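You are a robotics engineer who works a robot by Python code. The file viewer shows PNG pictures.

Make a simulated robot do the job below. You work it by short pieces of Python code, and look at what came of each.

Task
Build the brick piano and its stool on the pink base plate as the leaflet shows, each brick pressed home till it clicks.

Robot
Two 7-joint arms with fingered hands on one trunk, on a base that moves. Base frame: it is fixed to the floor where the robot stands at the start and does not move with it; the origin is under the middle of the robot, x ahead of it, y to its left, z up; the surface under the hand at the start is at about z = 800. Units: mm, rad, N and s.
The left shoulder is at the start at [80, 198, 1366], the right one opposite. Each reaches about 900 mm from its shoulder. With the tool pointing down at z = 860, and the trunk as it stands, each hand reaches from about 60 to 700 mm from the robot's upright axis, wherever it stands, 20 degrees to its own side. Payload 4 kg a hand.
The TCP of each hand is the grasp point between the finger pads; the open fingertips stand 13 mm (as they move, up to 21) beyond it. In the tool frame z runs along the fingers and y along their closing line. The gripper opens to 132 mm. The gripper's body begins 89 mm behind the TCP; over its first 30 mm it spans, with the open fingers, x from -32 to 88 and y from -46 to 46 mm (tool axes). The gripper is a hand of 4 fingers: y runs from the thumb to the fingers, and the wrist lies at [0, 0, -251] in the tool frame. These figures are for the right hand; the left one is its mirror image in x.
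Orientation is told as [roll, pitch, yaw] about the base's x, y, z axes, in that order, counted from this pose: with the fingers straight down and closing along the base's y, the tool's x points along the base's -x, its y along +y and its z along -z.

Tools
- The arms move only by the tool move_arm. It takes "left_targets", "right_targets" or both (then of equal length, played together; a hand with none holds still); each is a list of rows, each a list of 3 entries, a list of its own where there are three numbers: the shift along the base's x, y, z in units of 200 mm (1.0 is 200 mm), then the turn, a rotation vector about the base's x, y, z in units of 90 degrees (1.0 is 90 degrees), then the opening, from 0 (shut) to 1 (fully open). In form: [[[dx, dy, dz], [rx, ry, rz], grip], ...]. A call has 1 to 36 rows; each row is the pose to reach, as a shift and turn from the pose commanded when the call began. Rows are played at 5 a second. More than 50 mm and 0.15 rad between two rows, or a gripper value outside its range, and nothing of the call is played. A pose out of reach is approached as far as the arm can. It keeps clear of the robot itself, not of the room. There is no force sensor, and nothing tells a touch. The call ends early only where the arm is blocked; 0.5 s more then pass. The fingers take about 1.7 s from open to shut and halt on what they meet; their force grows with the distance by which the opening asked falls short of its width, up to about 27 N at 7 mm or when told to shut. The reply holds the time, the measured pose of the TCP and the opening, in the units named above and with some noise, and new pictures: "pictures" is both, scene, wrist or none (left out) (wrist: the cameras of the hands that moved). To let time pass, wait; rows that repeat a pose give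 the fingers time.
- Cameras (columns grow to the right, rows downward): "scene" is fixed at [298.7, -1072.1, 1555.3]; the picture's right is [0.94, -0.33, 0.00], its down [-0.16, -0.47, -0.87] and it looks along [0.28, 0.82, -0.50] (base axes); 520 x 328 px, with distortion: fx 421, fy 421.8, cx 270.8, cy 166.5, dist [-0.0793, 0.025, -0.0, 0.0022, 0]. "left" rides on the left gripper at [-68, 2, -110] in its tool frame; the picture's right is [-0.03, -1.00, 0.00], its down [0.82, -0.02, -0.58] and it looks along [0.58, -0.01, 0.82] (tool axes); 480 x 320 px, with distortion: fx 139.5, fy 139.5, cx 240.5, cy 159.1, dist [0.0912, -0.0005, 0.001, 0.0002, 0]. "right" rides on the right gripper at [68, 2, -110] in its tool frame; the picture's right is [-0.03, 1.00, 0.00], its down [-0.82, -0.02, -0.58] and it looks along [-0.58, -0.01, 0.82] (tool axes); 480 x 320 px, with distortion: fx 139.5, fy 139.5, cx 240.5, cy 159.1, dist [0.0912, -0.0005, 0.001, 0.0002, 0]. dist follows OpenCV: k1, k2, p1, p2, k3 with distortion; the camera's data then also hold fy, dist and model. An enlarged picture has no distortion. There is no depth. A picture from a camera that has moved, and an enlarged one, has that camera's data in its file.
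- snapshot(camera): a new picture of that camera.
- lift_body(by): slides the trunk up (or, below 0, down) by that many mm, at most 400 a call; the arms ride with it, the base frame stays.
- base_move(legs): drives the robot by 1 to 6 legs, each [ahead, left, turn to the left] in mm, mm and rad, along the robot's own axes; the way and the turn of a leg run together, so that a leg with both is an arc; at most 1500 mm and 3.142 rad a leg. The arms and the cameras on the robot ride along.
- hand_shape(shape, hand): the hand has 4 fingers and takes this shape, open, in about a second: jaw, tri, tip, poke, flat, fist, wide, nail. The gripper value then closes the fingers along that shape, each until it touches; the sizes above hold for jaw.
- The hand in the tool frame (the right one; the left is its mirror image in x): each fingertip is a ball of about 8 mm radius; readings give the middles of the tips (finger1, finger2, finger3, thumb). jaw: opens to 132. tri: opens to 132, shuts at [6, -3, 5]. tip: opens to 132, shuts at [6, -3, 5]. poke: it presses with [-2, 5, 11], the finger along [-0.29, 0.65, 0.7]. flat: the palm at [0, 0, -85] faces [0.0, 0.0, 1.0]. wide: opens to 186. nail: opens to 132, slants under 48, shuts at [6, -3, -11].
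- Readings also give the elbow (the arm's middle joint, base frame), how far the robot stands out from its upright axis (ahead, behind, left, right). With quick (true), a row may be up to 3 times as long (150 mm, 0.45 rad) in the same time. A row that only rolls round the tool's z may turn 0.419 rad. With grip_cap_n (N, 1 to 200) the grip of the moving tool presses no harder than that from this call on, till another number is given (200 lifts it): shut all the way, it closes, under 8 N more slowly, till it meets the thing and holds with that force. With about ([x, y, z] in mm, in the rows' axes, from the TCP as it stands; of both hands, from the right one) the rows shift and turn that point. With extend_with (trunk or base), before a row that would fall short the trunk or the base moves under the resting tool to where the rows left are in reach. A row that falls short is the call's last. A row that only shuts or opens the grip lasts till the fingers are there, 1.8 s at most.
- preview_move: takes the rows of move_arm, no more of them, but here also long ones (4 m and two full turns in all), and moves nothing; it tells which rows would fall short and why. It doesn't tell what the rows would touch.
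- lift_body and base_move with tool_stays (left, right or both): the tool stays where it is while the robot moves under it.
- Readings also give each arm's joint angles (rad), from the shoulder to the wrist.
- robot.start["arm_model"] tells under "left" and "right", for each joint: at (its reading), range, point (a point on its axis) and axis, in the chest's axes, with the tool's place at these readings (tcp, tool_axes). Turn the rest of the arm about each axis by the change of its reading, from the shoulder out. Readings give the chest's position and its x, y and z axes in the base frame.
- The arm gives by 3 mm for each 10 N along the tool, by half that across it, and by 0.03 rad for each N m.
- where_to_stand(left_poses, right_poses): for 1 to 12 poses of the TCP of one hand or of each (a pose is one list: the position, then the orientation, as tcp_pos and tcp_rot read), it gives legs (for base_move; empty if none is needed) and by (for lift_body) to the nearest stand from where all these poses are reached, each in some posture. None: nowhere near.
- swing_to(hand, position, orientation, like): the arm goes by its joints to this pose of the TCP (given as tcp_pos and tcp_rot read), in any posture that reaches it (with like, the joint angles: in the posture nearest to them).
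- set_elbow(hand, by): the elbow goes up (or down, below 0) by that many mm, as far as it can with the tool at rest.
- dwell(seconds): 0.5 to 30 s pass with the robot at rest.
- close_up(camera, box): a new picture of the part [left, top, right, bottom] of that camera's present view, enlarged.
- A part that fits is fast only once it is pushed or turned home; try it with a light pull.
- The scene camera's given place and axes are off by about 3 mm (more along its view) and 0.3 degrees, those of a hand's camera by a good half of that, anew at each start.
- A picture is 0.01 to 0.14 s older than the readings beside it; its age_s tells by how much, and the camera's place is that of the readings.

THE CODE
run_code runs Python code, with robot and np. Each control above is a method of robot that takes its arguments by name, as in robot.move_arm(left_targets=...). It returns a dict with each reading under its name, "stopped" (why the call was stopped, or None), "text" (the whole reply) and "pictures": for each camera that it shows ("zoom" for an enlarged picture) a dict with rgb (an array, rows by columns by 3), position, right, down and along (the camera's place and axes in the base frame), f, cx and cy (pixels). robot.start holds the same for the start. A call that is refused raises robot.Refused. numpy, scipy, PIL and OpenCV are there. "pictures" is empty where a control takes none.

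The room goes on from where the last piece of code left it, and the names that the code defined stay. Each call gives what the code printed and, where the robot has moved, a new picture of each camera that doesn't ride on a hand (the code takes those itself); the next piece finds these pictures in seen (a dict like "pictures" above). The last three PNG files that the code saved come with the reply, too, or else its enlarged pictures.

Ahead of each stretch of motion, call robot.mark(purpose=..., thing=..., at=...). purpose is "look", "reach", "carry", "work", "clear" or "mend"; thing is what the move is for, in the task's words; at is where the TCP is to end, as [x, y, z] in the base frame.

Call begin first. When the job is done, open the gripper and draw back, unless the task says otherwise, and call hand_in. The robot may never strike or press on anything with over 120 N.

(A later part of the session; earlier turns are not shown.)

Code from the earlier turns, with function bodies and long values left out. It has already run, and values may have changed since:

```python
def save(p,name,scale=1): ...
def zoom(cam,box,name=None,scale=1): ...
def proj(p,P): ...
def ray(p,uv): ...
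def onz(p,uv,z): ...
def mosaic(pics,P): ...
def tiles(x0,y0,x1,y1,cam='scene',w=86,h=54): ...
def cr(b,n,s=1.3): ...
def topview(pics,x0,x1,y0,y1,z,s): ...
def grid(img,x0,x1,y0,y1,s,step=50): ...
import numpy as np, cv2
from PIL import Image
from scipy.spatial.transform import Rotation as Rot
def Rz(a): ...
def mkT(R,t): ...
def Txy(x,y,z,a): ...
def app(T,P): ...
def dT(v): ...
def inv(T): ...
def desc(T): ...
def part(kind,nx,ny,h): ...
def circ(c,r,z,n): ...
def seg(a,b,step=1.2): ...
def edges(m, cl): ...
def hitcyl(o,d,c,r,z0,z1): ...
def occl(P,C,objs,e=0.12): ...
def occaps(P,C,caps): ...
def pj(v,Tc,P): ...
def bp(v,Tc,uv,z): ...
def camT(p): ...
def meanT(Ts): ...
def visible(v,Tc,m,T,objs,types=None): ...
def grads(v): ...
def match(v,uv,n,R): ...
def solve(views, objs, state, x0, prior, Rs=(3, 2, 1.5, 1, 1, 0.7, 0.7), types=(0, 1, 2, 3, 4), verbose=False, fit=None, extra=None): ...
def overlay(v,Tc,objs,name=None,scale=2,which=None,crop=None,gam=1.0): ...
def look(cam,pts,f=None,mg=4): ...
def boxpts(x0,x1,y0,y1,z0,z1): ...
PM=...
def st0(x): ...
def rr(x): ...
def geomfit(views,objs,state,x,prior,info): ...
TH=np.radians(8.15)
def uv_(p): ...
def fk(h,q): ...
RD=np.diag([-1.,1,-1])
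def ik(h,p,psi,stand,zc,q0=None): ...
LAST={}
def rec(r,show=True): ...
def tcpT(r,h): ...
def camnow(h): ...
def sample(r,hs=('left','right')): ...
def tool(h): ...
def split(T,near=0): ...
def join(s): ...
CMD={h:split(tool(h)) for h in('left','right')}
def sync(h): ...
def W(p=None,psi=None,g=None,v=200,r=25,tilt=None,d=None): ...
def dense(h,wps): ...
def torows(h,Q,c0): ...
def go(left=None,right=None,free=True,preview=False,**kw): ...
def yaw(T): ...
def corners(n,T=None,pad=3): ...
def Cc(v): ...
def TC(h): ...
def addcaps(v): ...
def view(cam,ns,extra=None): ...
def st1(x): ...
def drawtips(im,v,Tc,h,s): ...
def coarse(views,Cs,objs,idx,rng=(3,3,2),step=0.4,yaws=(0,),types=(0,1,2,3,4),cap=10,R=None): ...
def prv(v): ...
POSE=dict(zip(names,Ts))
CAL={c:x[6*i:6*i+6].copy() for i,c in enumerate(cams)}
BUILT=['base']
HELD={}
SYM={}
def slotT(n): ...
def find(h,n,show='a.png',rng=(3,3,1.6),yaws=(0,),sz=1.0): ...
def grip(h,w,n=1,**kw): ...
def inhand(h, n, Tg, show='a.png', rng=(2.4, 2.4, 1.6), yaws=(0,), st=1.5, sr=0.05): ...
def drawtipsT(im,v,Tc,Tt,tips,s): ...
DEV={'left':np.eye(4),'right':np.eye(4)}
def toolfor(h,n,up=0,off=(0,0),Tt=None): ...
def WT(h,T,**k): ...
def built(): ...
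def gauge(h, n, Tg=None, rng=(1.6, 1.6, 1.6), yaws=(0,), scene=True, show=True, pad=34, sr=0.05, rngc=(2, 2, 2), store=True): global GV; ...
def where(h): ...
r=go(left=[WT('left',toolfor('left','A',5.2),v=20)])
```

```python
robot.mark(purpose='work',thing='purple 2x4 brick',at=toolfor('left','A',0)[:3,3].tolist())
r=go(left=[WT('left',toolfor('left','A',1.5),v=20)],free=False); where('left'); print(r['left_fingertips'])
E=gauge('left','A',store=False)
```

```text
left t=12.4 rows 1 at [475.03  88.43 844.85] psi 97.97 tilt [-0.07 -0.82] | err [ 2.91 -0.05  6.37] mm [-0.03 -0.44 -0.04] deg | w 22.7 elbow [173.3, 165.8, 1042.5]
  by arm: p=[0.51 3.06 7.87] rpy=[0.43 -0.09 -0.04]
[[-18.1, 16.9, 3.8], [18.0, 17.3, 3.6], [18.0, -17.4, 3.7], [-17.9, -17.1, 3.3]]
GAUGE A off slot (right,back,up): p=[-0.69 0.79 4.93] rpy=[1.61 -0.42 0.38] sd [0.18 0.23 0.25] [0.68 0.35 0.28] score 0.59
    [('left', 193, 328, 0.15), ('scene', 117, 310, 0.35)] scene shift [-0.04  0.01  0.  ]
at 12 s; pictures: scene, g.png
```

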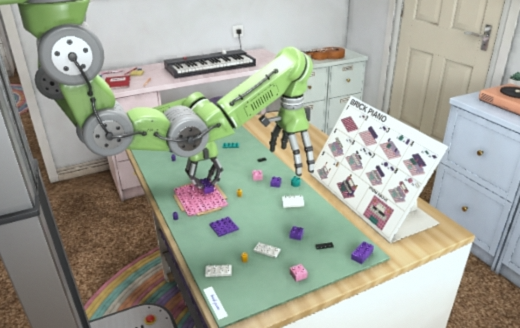

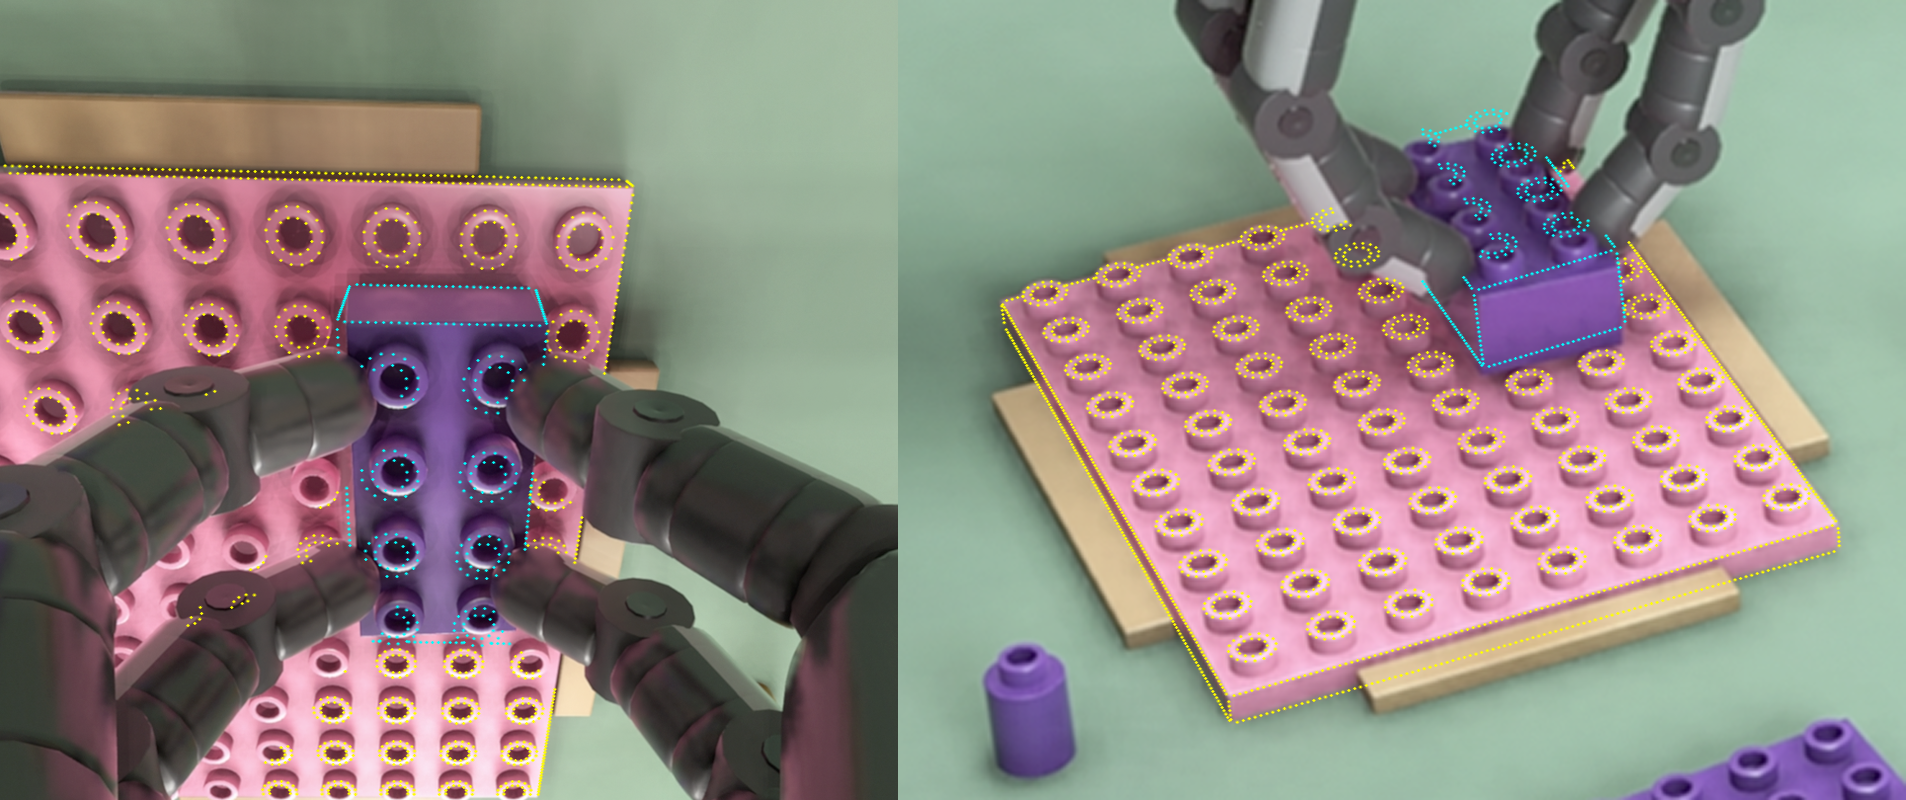

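```python
held_save=HELD.pop('left')
E=gauge('left','A',Tg=slotT('A')@Txy(0,0,2,0),rng=(1.6,1.6,3),store=False)
print(desc(mkT(RD,[0,0,0])@inv(DEV['left']@tool('left'))@GV[2]))
vs,Cs_,Tf=GV; Image.fromarray((255*(vs[1]['rgb']/255)**0.7).astype(np.uint8)).resize((vs[1]['rgb'].shape[1]*4,vs[1]['rgb'].shape[0]*4),Image.LANCZOS).save('b.png')
```

```text
GAUGE A off slot (right,back,up): p=[0.04 -0.09 1.93] rpy=[-3.75 -0.35 0.11] sd [0.14 0.16 0.15] [0.44 0.24 0.17] score 0.74
    [('left', 318, 329, 0.08), ('scene', 254, 311, 0.24)] scene shift [-0.03 -0.04  0.  ]
p=[-0.69 3.13 -28.47] rpy=[-4.46 -0.20 -179.75]
at 12 s; pictures: g.png, b.png
```

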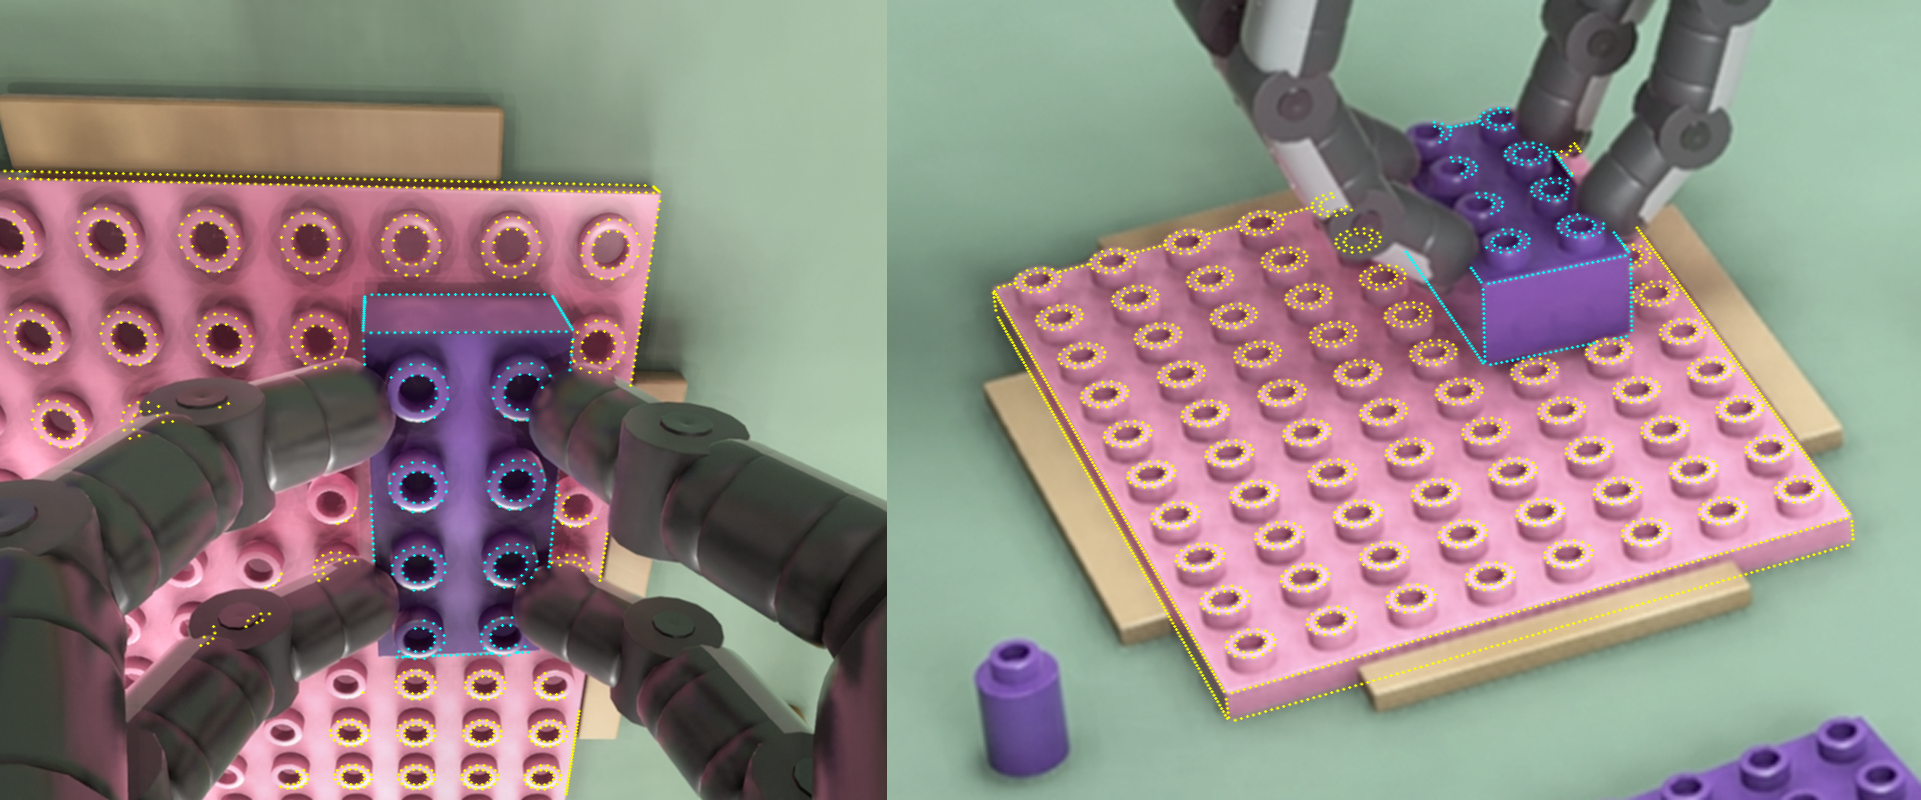

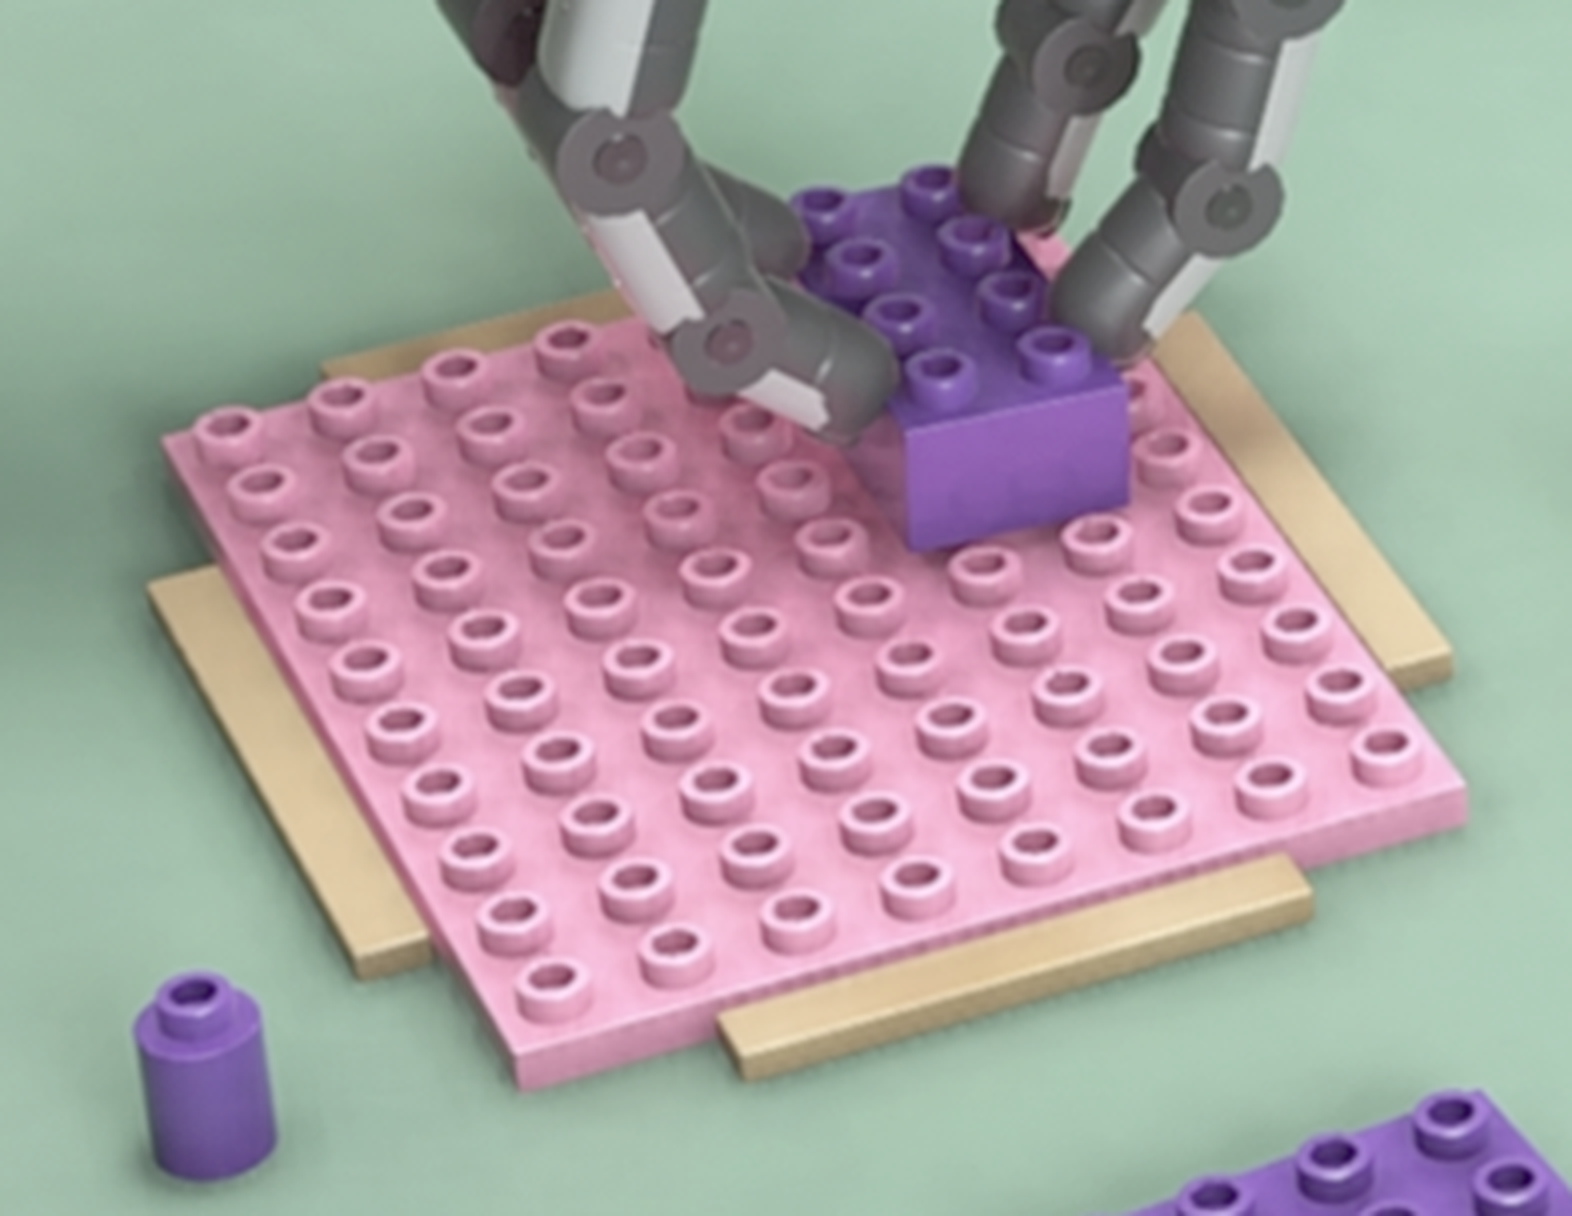

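```python
print(LAST['text'])
r=go(left=[W(d=[-4.5,0,-4],tilt=(0,0.004),v=15)],free=False); print(r['left_fingertips'],r['left_joint angles'],r['chest position'])
E=gauge('left','A',Tg=slotT('A')@Txy(0,0,1,0),rng=(1.2,1.2,2.4),store=False)
print(desc(mkT(RD,[0,0,0])@inv(DEV['left']@tool('left'))@GV[2]))
```

```text
clock: 12.4
left_tcp_pos: [472.7, 89.4, 844.2]
left_tcp_rot: [-0.016, 0.002, 1.709]
left_width: 22.7
left_shape: jaw
left_fingertips: [[-18.1, 16.9, 3.8], [18.0, 17.3, 3.6], [18.0, -17.4, 3.7], [-17.9, -17.1, 3.3]]
left_joint angles: [-0.393, -0.234, 0.482, 1.59, 2.3, 2.297, -0.449]
left_elbow: [173.3, 165.8, 1042.5]
right_tcp_pos: [674.7, -139.9, 1012.4]
right_tcp_rot: [-0.001, 0.0, 0.142]
right_width: 132.1
right_shape: jaw
right_fingertips: [[17.9, 72.9, 4.9], [-17.5, 74.0, 5.1], [-17.3, -74.0, 4.9], [18.1, -74.4, 5.5]]
right_joint angles: [-0.016, 0.215, 0.855, 0.981, 1.88, 2.824, 0.325]
right_elbow: [393.4, -183.5, 1150.2]
left joints allow a turn about the tool's z of: [2.618, -3.491]
trunk travel left (down, up): [-775.0, 65.0]
robot x, y, heading: [86.9, -33.4, 0.144]
stands out: [625.0, 275.0, 286.0, 275.0]
chest position: [86.4, -34.2, 1368.2]
chest axes: [[0.99, 0.141, -0.0007], [-0.141, 0.99, 0.0002], [0.0007, -0.0001, 1.0]]
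left t=13.5 rows 3 at [473.53  88.38 844.64] psi 98.20 tilt [-0.17 -0.68] | err [ 5.92 -0.09 10.16] mm [-0.17 -0.91  0.19] deg | w 21.4 elbow [173.3, 165.8, 1042.5]
[[-18.3, 15.6, 2.2], [19.1, 15.7, 3.4], [18.1, -16.6, 4.3], [-17.8, -16.0, 4.4]] [-0.396, -0.237, 0.483, 1.592, 2.295, 2.304, -0.447] [86.7, -34.0, 1368.1]
GAUGE A off slot (right,back,up): p=[0.23 -0.06 0.37] rpy=[-0.21 -0.75 -0.05] sd [0.17 0.16 0.17] [0.46 0.3  0.17] score 0.71
    [('left', 272, 302, 0.08), ('scene', 220, 274, 0.19)] scene shift [-0.38 -0.    0.  ]
p=[-0.99 1.56 -29.85] rpy=[-0.77 -0.52 179.86]
at 14 s; pictures: scene, g.png
```

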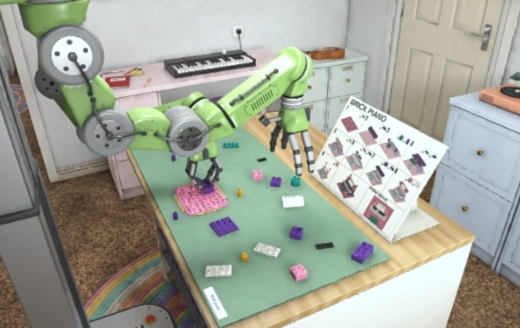

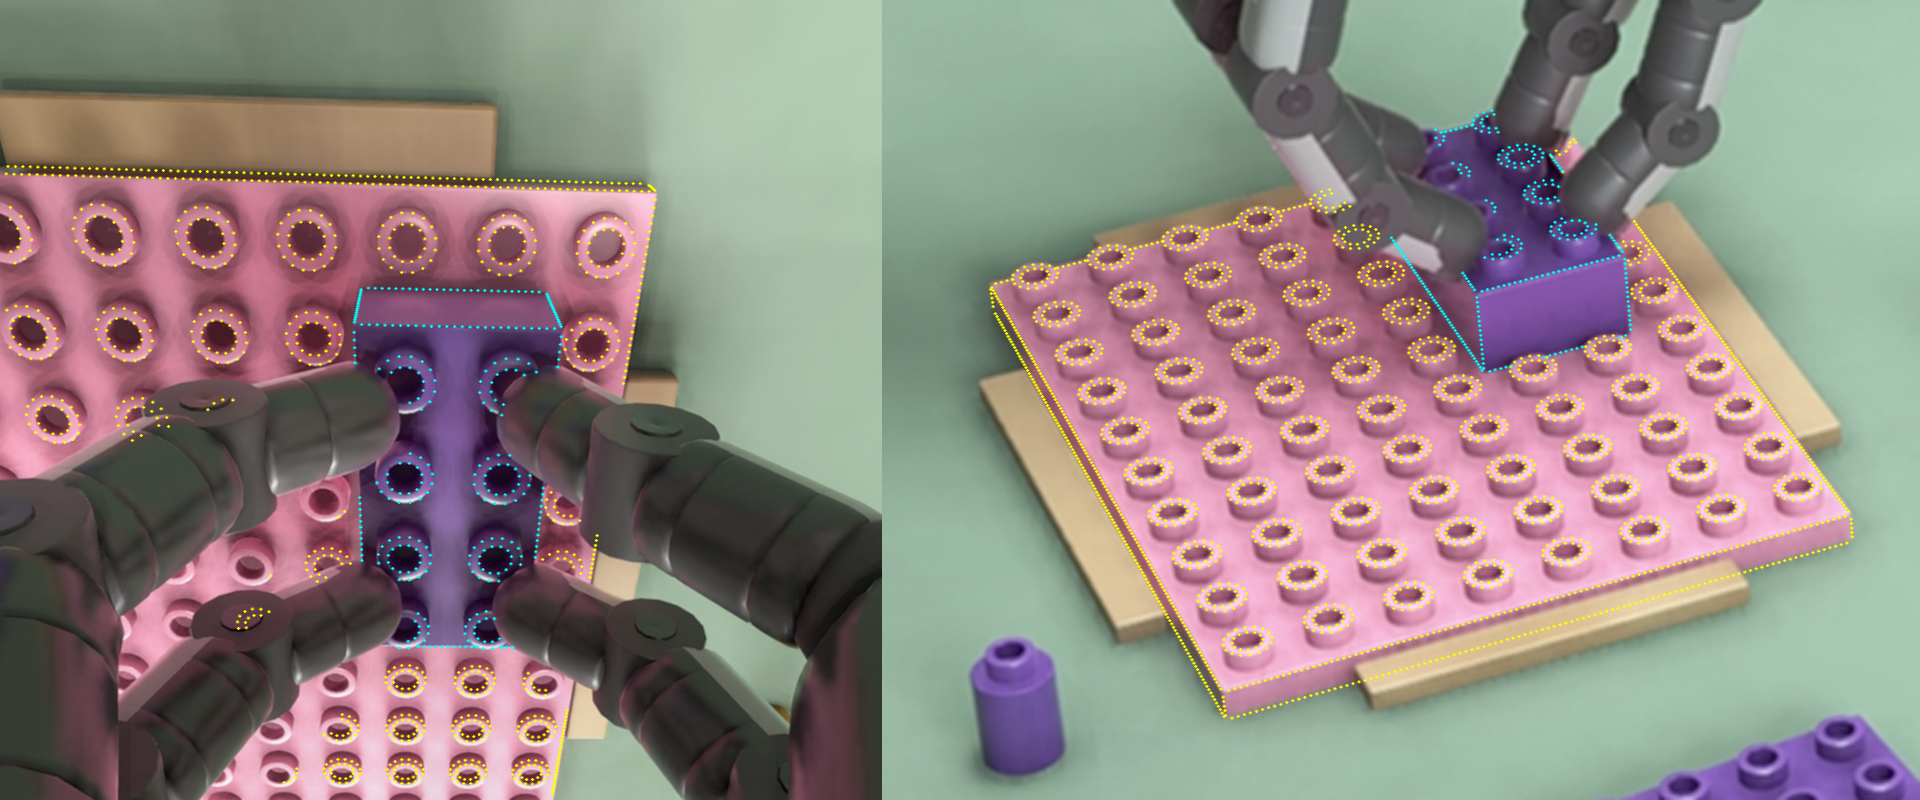

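```python
m=split(tool('left'),CMD['left'][5]); tgt=(inv(DEV['left'])@slotT('A'))[:3,3]
r=go(left=[W(np.r_[tgt[:2],m[2]+3],tilt=(0,0),v=30,r=0),W(g=46)]); print(r['left_fingertips'])
E=gauge('left','A',Tg=slotT('A'),rng=(1.2,1.2,2.4))
```

```text
left t=14.9 rows 4 at [473.8   86.7  847.55] psi 97.95 tilt [0.08 0.28] | err [ 1.29 -0.62 -0.09] mm [ 0.08  0.28 -0.06] deg | w 45.4 elbow [179.9, 163.7, 1047.5]
[[-18.6, 30.7, 4.9], [18.5, 31.6, 5.1], [17.6, -31.0, 5.0], [-18.6, -31.0, 4.8]]
GAUGE A off slot (right,back,up): p=[-0.04 -0.03 0.08] rpy=[-0.13 0.01 -0.03] sd [0.12 0.13 0.13] [0.38 0.23 0.12] score 0.86
    [('left', 424, 435, 0.05), ('scene', 410, 445, 0.16)] scene shift [-0.39 -0.08 -0.  ]
    dev [-1.55  0.23 -0.94] [-0.01  0.02  0.17]
at 15 s; pictures: scene, g.png
```

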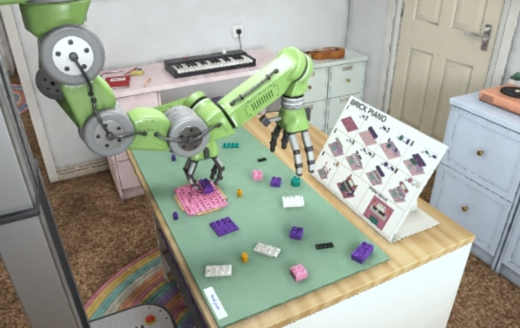

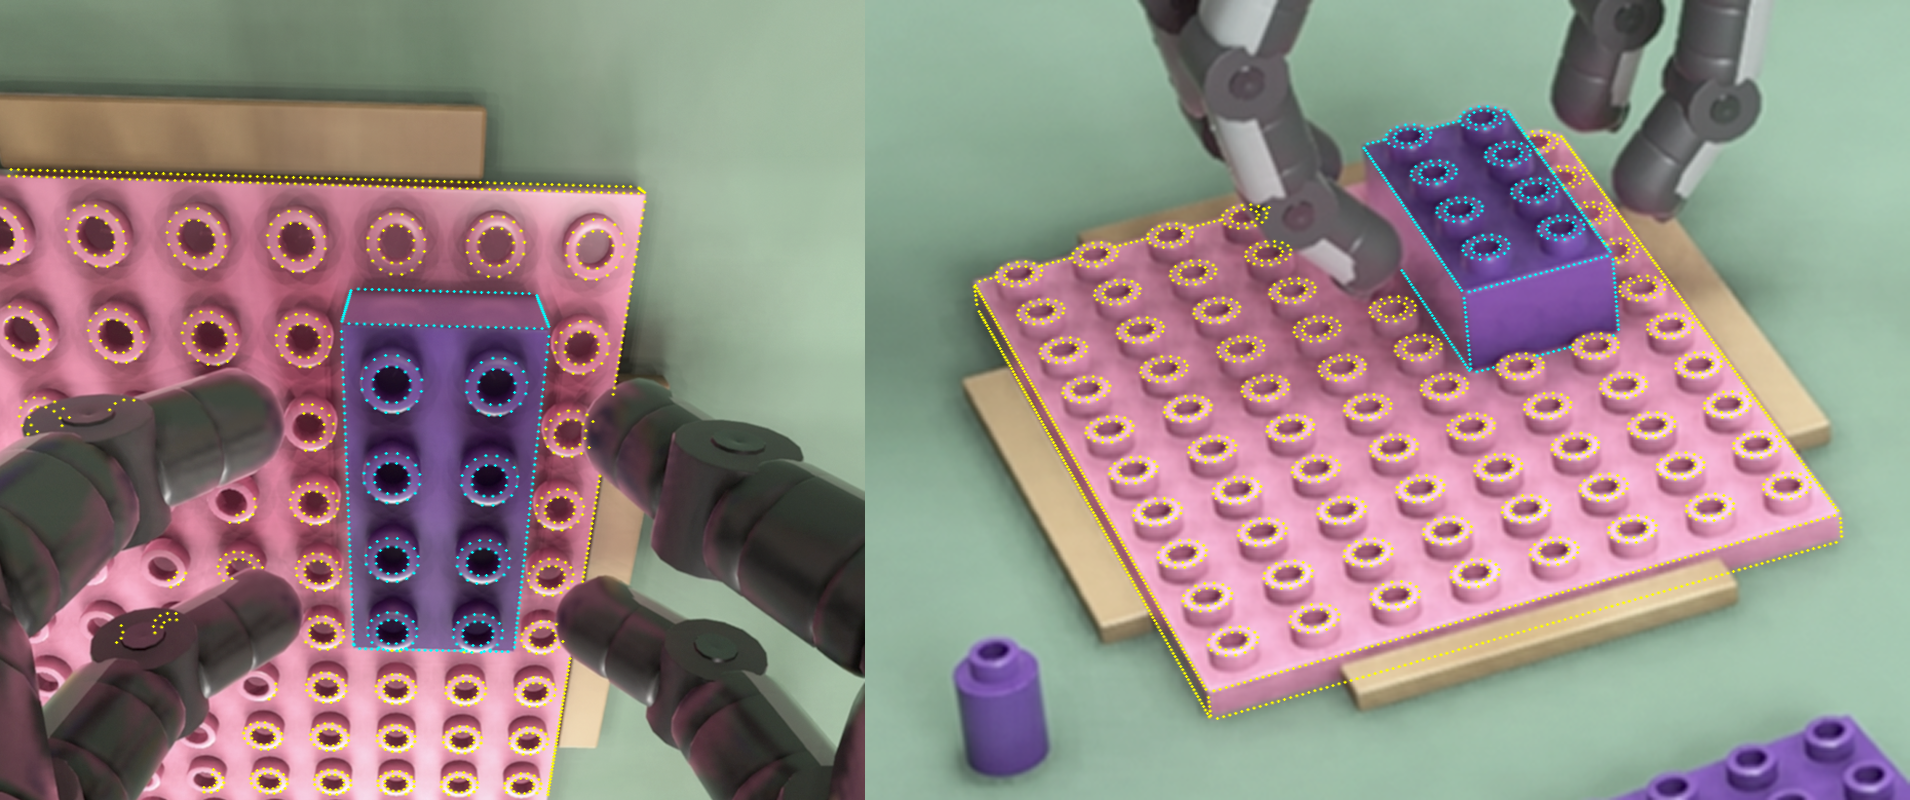

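```python
DEV={'left':np.eye(4),'right':np.eye(4)}
def vsync(h):
    vs,Cs,_=GV; Tt=Cs[0]@inv(dT(CAL[h]))@inv(TC(h)); s=split(Tt,CMD[h][5]); d=s-CMD[h]
    print('    vision - cmd',np.round(d[:3],2),np.round(np.degrees(d[3:]),2)); return s
CMD['left']=vsync('left')
def ctool(h): return join(CMD[h])
_go=go
def go(left=None,right=None,**kw):
    kw.setdefault('free',False); return _go(left,right,**kw)
def gauge(h,n,Tg=None,rng=(1.6,1.6,1.6),yaws=(0,),scene=True,show=True,pad=34,sr=0.05,rngc=(2.4,2.4,2.4),store=True):
    ob=[o for o,k in zip(built(),BUILT) if k!=n]; nb=len(ob); held=h and HELD.get(h) and HELD[h][0]==n
    if Tg is None: Tg=tool(h)@HELD[h][1] if held else slotT(n); rel=held
    else: rel=False
    vs=[];C0=[]
    if h:
        v=addcaps(look(h,np.vstack([corners(n,Tg,pad=pad),corners(n,slotT(n),pad=pad)]))); C_=Cc(v)
        s1,d1,_=coarse([v],[C_],ob+[(PM[n],Tg)],list(range(nb)),rng=rngc); C_=Txy(*(-d1),0)@C_
        v['caps']=[(c-d1,r) for c,r in v['caps']]
        if rel: Tg=Txy(*(-d1),0)@Tg
        vs.append(v);C0.append(C_)
    if scene:
        v=addcaps(look('scene',np.vstack([corners('base'),corners(n,Tg,pad=8)]))); C_=Cc(v)
        s1,d1,_=coarse([v],[C_],ob+[(PM[n],Tg)],list(range(nb)),rng=(1.6,1.6,0)); vs.append(v);C0.append(Txy(*(-d1),0)@C_)
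    s2,d2,a2=coarse(vs,C0,ob+[(PM[n],Tg)],[nb],rng=rng,yaws=yaws)
    c=slotT(n)[:3,3]; Tc_=Txy(*c,0)
    def f(x): return [Tc_@dT(x[6+6*i:12+6*i])@inv(Tc_)@C0[i] for i in range(len(vs))],[o[1] for o in ob]+[Tg@dT(x[:6])]
    ry=max(sr,0.03) if PM[n]['nx']>1 else 1e-4
    pri=[3,3,2,sr,sr,ry]+sum([[1,1,1,.005,.005,.005] if v['cam']!='scene' else [.7,.7,.05,1e-4,1e-4,.004] for v in vs],[])
    x,sd,info=solve(vs,[o[0] for o in ob]+[PM[n]],f,np.r_[Tg[:3,:3].T@d2,0,0,np.radians(a2),np.zeros(6*len(vs))],pri,Rs=(1.2,1,0.8,0.7,0.6,0.5,0.4))
    Cs,Ts=f(x); a=np.radians(SYM.get(n,0)); Eb=Txy(0,0,0,a)@inv(slotT(n))@Ts[-1]@Txy(0,0,0,-a)
    print('GAUGE',n,'off slot (right,back,up):',desc(Eb),'sd',np.round(sd[:3],2),np.round(np.degrees(sd[3:6]),2),'score %.2f'%s2)
    print('   ',[(vs[i[0]]['cam'],len(i[2]),i[3][9],round(float(np.median(abs(i[2])/i[3][8])),2)) for i in info if i[1]==nb and len(i[2])], 'scene shift',np.round((Cs[-1]@inv(Cc(vs[-1]))@Tc_)[:3,3]-c,2) if scene else '')
    global GV; GV=(vs,Cs,Ts[-1])
    if h:
        s=vsync(h); Tin=inv(join(s))@Ts[-1]; print('    in tool',desc(mkT(RD,[0,0,0])@Tin))
        if store: CMD[h]=s
        if held: HELD[h]=(n,Tin)
    if show:
        al=[(o[0],T) for o,T in zip(ob,Ts)]+[(PM[n],Ts[-1])]; ims=[]
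        for v,C_ in zip(vs,Cs):
            s=min(4,760/v['rgb'].shape[0]); ims.append(overlay(v,C_,al,None,s,gam=0.8,which=None if show=='all' else [nb]))
        Hh=max(i.shape[0] for i in ims); Image.fromarray(np.hstack([np.pad(i,((0,Hh-i.shape[0]),(0,0),(0,0))) for i in ims])).save('g.png')
    return Eb
robot.mark(purpose='work',thing='purple 2x4 brick',at=(slotT('A')[:3,3]+[0,0,21]).tolist())
r=go(left=[W(slotT('A')[:3,3]+[0,0,18.8],psi=yaw(slotT('A'))+180,tilt=(0,0),g=40,v=50)])
r=grip('left',23,grip_cap_n=8)
E=gauge('left','A',store=False)
```

```text
vision - cmd [-1.54  0.23 -0.94] [-0.01  0.02  0.17]
left t=15.8 rows 2 at [474.79  86.9  833.41] psi 97.98 tilt [-0.08 -0.06] | err [ 1.25 -0.11  0.22] mm [-0.08 -0.06 -0.19] deg | w 38.9 elbow [174.9, 164.8, 1043.5]
left t=17.3 width 22.0 tips [[-17.7, 19.1, 5.0], [17.6, 19.0, 5.4], [17.4, -18.0, 4.2], [-17.8, -18.3, 4.5]] off [ 0.87 -0.06  0.29]
GAUGE A off slot (right,back,up): p=[-0.04 -0.03 0.08] rpy=[-0.03 0.01 -0.02] sd [0.12 0.13 0.13] [0.36 0.21 0.12] score 0.87
    [('left', 371, 380, 0.05), ('scene', 305, 347, 0.21)] scene shift [ 0.21 -0.21  0.  ]
    vision - cmd [ 0.19 -0.58  0.37] [-0.09 -0.15 -0.18]
    in tool p=[0.68 0.18 -19.09] rpy=[-0.16 0.12 -179.84]
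at 17 s; pictures: scene, g.png
```

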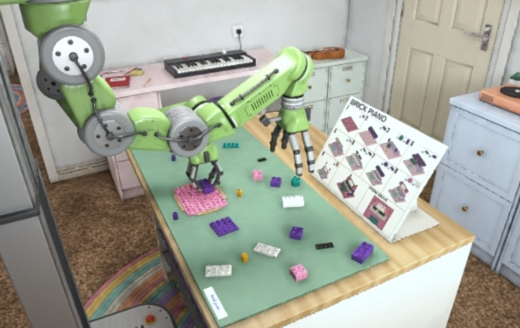

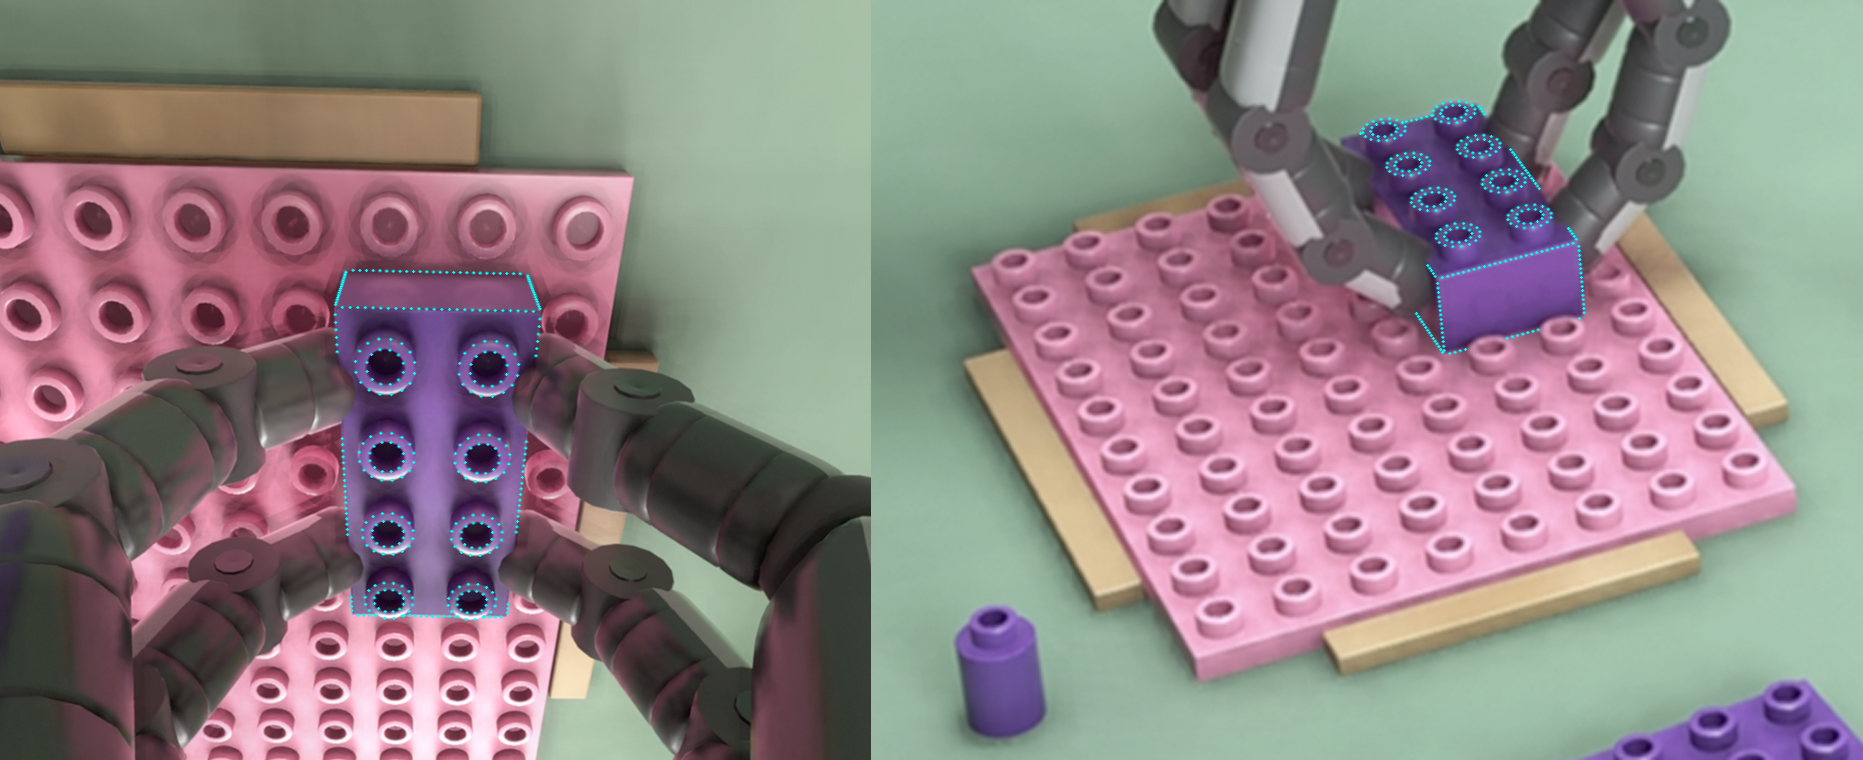

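```python
def plateT(show=False):
    v=addcaps(look('scene',corners('base',pad=10))); C_=Cc(v); ob=built(); 
    s1,d1,_=coarse([v],[C_],ob,list(range(len(ob))),rng=(1.2,0,3))
    B0=POSE['base']; f=lambda x:([C_],[B0@dT(x)@inv(B0)@o[1] for o in ob])
    x,sd,info=solve([v],[o[0] for o in ob],f,np.r_[B0[:3,:3].T@d1,0,0,0],[.4,.5,3,.03,.03,.01],Rs=(1.5,1,0.7,0.6))
    print('plate',np.round(x[:3],2),np.round(np.degrees(x[3:]),2)); return v
r=go(left=[W(d=[0,0,2.5],v=15)]); print(r['left_fingertips'])
v=plateT()
E=gauge('left','A',store=False,scene=False)
Image.fromarray(v['rgb']).resize((v['rgb'].shape[1]*3,v['rgb'].shape[0]*3),Image.LANCZOS).save('a.png')
```

```text
left t=18.0 rows 1 at [473.72  86.   835.36] psi 97.94 tilt [-0.13 -0.05] | err [ 0.18 -1.02 -0.32] mm [-0.13 -0.05 -0.23] deg | w 21.4 elbow [174.9, 164.8, 1043.5]
[[-17.7, 19.1, 5.0], [17.6, 19.0, 5.4], [17.1, -18.7, 5.3], [-17.8, -18.3, 4.5]]
plate [-0.02  0.01  0.04] [ 0.22  0.23 -0.14]
GAUGE A off slot (right,back,up): p=[-0.06 -0.04 0.12] rpy=[-0.00 0.06 0.00] sd [0.18 0.15 0.22] [0.4  0.24 0.14] score 0.87
    [('left', 366, 377, 0.04)] scene shift 
    vision - cmd [ 0.44 -0.68 -1.21] [-0.3  0.1 -0. ]
    in tool p=[0.89 0.32 -19.96] rpy=[0.14 0.34 -179.99]
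at 18 s; pictures: scene, g.png, a.png
```

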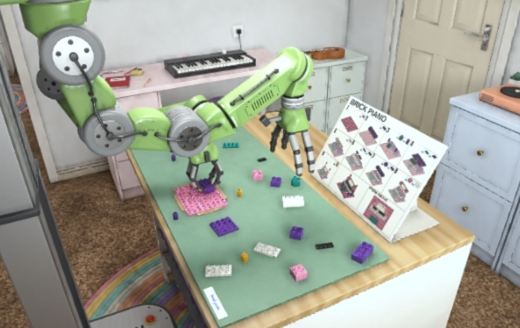

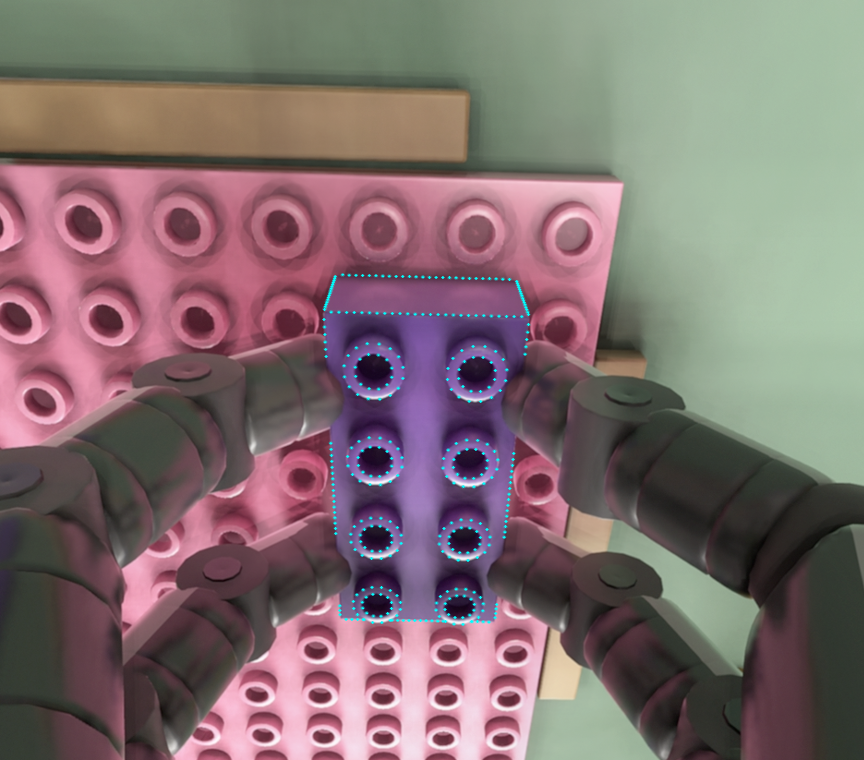

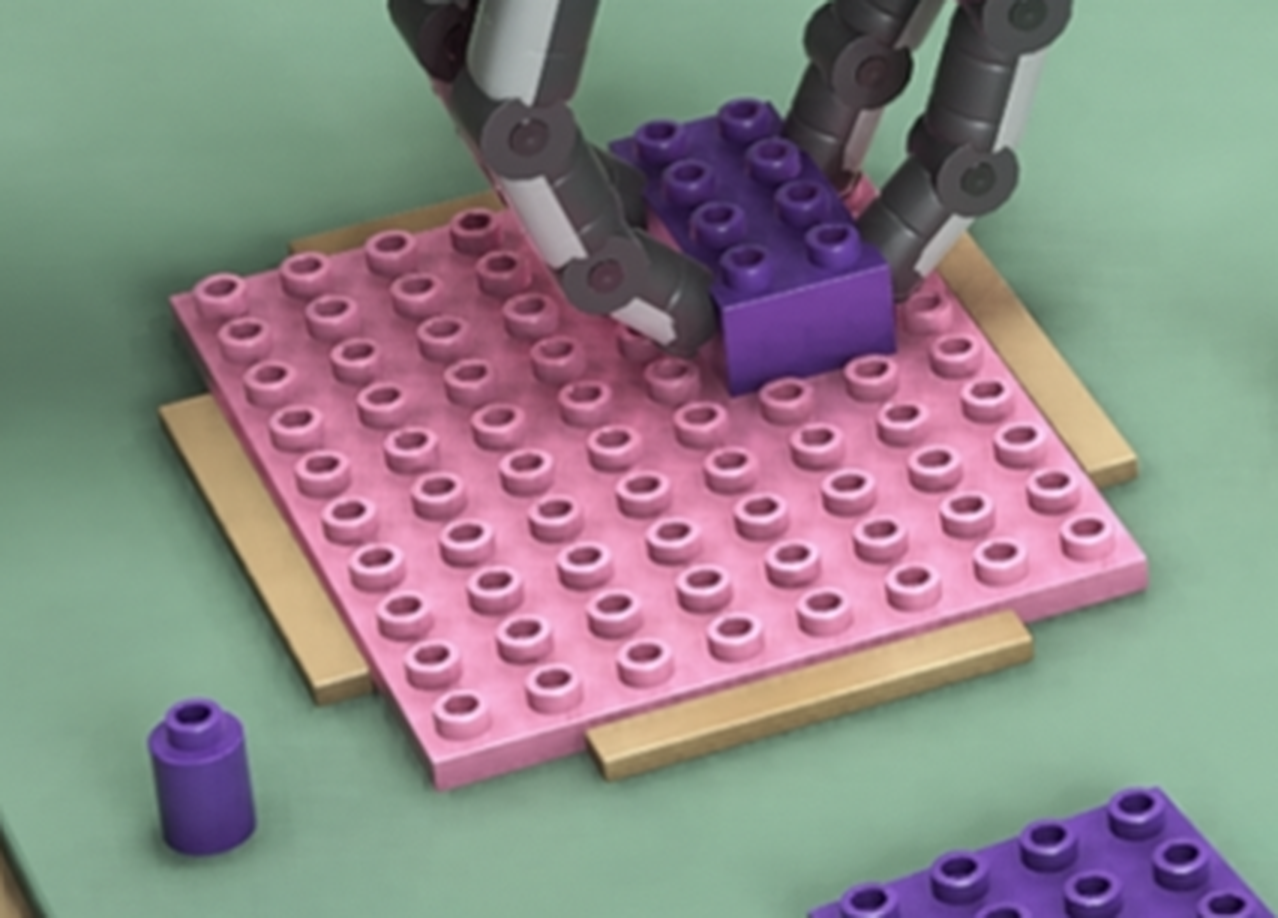

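```python
BUILT.append('A'); HELD.pop('left',None)
pL=POSE['legL'][:3,3]; hov=pL+Rz(TH)@[-18,0,65]
robot.mark(purpose='clear',thing='purple 2x4 brick',at=hov.tolist())
r=grip('left',44)
r=go(left=[W(d=[0,0,36],g=60,r=20,v=150),W(hov,psi=20,g=132)])
r=rec(robot.hand_shape(shape='tip',hand='left')); print(r['text'])
```

```text
left t=19.3 width 42.4 tips [[-18.1, 29.4, 5.8], [18.1, 29.9, 6.2], [18.2, -29.9, 5.2], [-18.5, -30.3, 5.1]] off [ 0.24 -0.61 -0.02]
left t=22.4 rows 13 at [384.07 326.25 875.88] psi 19.84 tilt [-0.45  0.16] | err [1.42 0.27 2.89] mm [-0.45  0.16 -0.16] deg | w 127.4 elbow [122.2, 165.2, 1080.2]
clock: 23.3
left_tcp_pos: [382.3, 327.0, 875.0]
left_tcp_rot: [-0.006, 0.004, 0.347]
left_width: 130.8
left_shape: tip
left_fingertips: [[-18.4, 73.6, 6.6], [17.7, 74.1, 6.1], [18.0, -73.7, 5.5], [-17.2, -74.3, 4.7]]
left_joint angles: [0.424, -0.651, 0.956, 1.52, 2.299, 2.314, -2.637]
left_elbow: [122.8, 161.7, 1078.9]
right_tcp_pos: [675.9, -140.4, 1011.8]
right_tcp_rot: [-0.001, 0.002, 0.142]
right_width: 132.1
right_shape: jaw
right_fingertips: [[17.9, 72.9, 4.9], [-17.5, 74.0, 5.1], [-17.3, -74.0, 4.9], [18.1, -74.4, 5.5]]
right_joint angles: [-0.016, 0.213, 0.859, 0.979, 1.88, 2.826, 0.325]
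right_elbow: [390.3, -185.8, 1148.4]
trunk travel left (down, up): [-775.0, 65.0]
robot x, y, heading: [86.9, -33.4, 0.144]
stands out: [626.0, 275.0, 401.0, 275.0]
chest position: [89.6, -32.0, 1367.5]
chest axes: [[0.99, 0.1409, -0.0019], [-0.1409, 0.99, -0.0002], [0.0018, 0.0004, 1.0]]
at 23 s; pictures: scene
```

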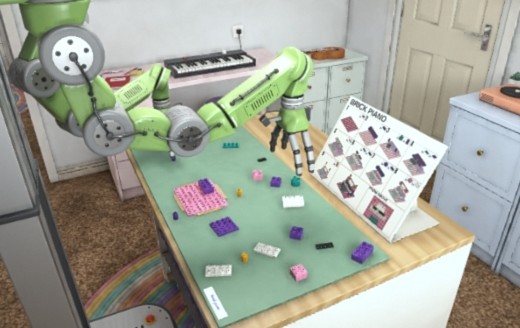

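```python
pC=POSE['C'][:3,3]
robot.mark(purpose='reach',thing='purple 2x4 brick',at=(pC+[0,0,18]).tolist())
r=rec(robot.lift_body(by=-135,tool_stays='left')); print(r['text']); sample(r)
print(np.round(split(tool('left'),CMD['left'][5])-CMD['left'],3)); print(np.round(split(tool('right'))-CMD['right'],3))
sync('right')
w=[W(pC+[0,0,52],psi=yaw(POSE['C']),g=50,tilt=(0,0))]
go(right=w+[W(pC+[0,0,16])],preview=True)
```

```text
clock: 25.0
left_tcp_pos: [382.5, 326.9, 874.4]
left_tcp_rot: [-0.006, 0.004, 0.347]
left_width: 130.8
left_shape: tip
left_fingertips: [[-18.4, 73.6, 6.6], [17.7, 74.1, 6.1], [18.0, -73.7, 5.5], [-17.2, -74.3, 4.7]]
left_joint angles: [0.422, -0.686, 1.073, 1.552, 2.138, 2.534, -2.796]
left_elbow: [128.6, 170.1, 1046.6]
left hand out of reach, approached as far as the arm can: row 1
right_tcp_pos: [676.5, -141.5, 957.7]
right_tcp_rot: [-0.001, 0.002, 0.142]
right_width: 132.1
right_shape: jaw
right_fingertips: [[17.9, 72.9, 4.9], [-17.5, 74.0, 5.1], [-17.3, -74.0, 4.9], [18.1, -74.4, 5.5]]
right_joint angles: [-0.016, 0.244, 0.756, 1.058, 1.852, 2.855, 0.297]
right_elbow: [389.1, -186.6, 1090.9]
trunk travel left (down, up): [-726.0, 114.0]
robot x, y, heading: [86.9, -33.4, 0.144]
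stands out: [626.0, 275.0, 401.0, 275.0]
chest position: [87.2, -32.3, 1320.7]
chest axes: [[0.99, 0.1409, -0.0018], [-0.1409, 0.99, -0.0002], [0.0017, 0.0004, 1.0]]
[ 1.63  -0.142  2.463 -0.006  0.003 -0.001]
[  1.02   -1.516 -53.672  -0.001   0.001  -0.003]
right hand would fall short: row 8, 9, 10 (row 8: the arm is stretched; short by 10.0 mm and 0.017 rad; the last pose is in reach with the trunk moved by -50.0 mm; with extend_with the robot looks for a place from which the rows are in reach)
right fingertips at the last pose, as now bent (base frame): [[742.0, -304.0, 818.0], [773.0, -285.0, 818.0], [851.0, -411.0, 818.0], [820.0, -430.0, 818.0]] 10
at 25 s; pictures: scene
```

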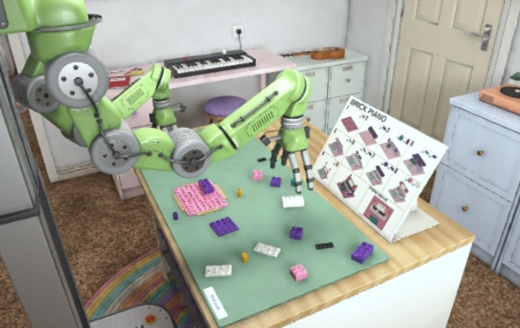

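```python
for psi in (20,50,98):
    print(psi); go(left=[W(psi=psi,r=0),W(d=[0,0,80],v=60)],preview=True)
```

```text
20
left hand would fall short: row 4, 5, 6, 7, 8 (row 4: the arm would meet the robot's body; short by 9.0 mm and 0.0 rad; the last pose is in reach with the trunk moved by 50.0 mm; with extend_with the robot looks for a place from which the rows are in reach)
left fingertips at the last pose, as now bent (base frame): [[374.0, 402.0, 948.0], [341.0, 390.0, 948.0], [391.0, 251.0, 950.0], [425.0, 263.0, 950.0]] 8
50
left hand would fall short: row 8, 9, 10, 11 (row 8: the arm would meet the robot's body; short by 8.0 mm and 0.0 rad; the last pose is in reach with the trunk moved by 50.0 mm; with extend_with the robot looks for a place from which the rows are in reach)
left fingertips at the last pose, as now bent (base frame): [[338.0, 388.0, 948.0], [314.0, 361.0, 948.0], [428.0, 265.0, 950.0], [451.0, 293.0, 950.0]] 11
98
left hand would fall short: row 16, 17, 18 (row 16: the arm would meet the robot's body; short by 10.0 mm and 0.0 rad; the last pose is in reach with the trunk moved by 50.0 mm; with extend_with the robot looks for a place from which the rows are in reach)
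left fingertips at the last pose, as now bent (base frame): [[307.0, 334.0, 948.0], [312.0, 299.0, 948.0], [458.0, 319.0, 950.0], [453.0, 354.0, 950.0]] 18
at 25 s; pictures: scene
```

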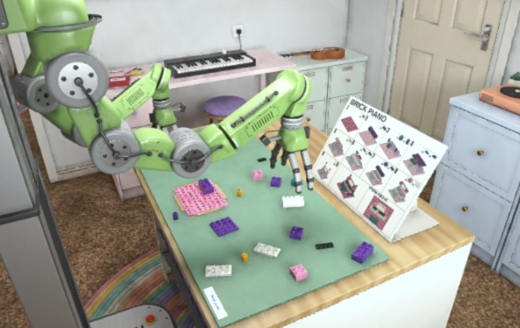

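```python
r=go(left=[W(d=[90,10,0])],right=[W(pC+[-30,20,112],psi=yaw(POSE['C']),g=50,tilt=(0,0))])
r=rec(robot.lift_body(by=-65,tool_stays='left')); print(r['text']); sample(r)
print(np.round(split(tool('left'),CMD['left'][5])-CMD['left'],3)); print(np.round(split(tool('right'))-CMD['right'],3))
sync('right')
go(right=w+[W(pC+[0,0,16])],preview=True)
```

```text
left t=27.2 rows 8 at [474.21 335.87 874.41] psi 19.95 tilt [-0.43  0.11] | err [ 1.56 -0.12  1.43] mm [-0.43  0.11 -0.05] deg | w 130.8 elbow [195.5, 198.6, 1061.4]
right t=27.2 rows 8 at [ 765.65 -336.25  919.11] psi 31.86 tilt [-0.09  0.13] | err [-2.49  1.23 -0.87] mm [-0.09  0.13  0.12] deg | w 43.5 elbow [463.9, -276.3, 1140.0]
clock: 30.7
left_tcp_pos: [470.6, 335.9, 875.0]
left_tcp_rot: [-0.006, 0.004, 0.347]
left_width: 130.8
left_shape: tip
left_fingertips: [[-18.4, 73.6, 6.6], [17.7, 74.1, 6.1], [18.0, -73.7, 5.5], [-17.2, -74.3, 4.7]]
left_joint angles: [0.318, -0.412, 1.136, 1.204, 2.159, 2.508, -2.67]
left_elbow: [201.5, 204.9, 1047.1]
right_tcp_pos: [766.7, -337.4, 892.3]
right_tcp_rot: [0.001, 0.002, 0.554]
right_width: 49.6
right_shape: jaw
right_fingertips: [[17.8, 33.3, 5.0], [-17.9, 32.6, 5.5], [-18.0, -33.3, 4.7], [17.2, -33.4, 5.1]]
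right_joint angles: [0.347, 0.764, 0.232, 0.75, 2.381, 2.173, 0.049]
right_elbow: [463.7, -273.0, 1123.8]
right hand out of reach, approached as far as the arm can: row 1
trunk travel left (down, up): [-714.0, 126.0]
robot x, y, heading: [86.9, -33.4, 0.144]
stands out: [691.0, 275.0, 398.0, 471.0]
chest position: [89.6, -33.3, 1310.7]
chest axes: [[0.99, 0.1409, -0.0026], [-0.1409, 0.99, 0.0004], [0.0026, 0.0, 1.0]]
[-1.115 -0.168  2.444 -0.007  0.004  0.   ]
[ -0.63    0.274 -27.935  -0.002   0.002  -0.001]
right hand would fall short: row 3, 4, 5 (row 3: the arm is stretched; short by 8.0 mm and 0.0 rad; the last pose is in reach with the trunk moved by -50.0 mm; with extend_with the robot looks for a place from which the rows are in reach)
right fingertips at the last pose, as now bent (base frame): [[764.0, -338.0, 819.0], [794.0, -319.0, 819.0], [829.0, -376.0, 819.0], [798.0, -395.0, 819.0]] 5
at 31 s; pictures: scene
```

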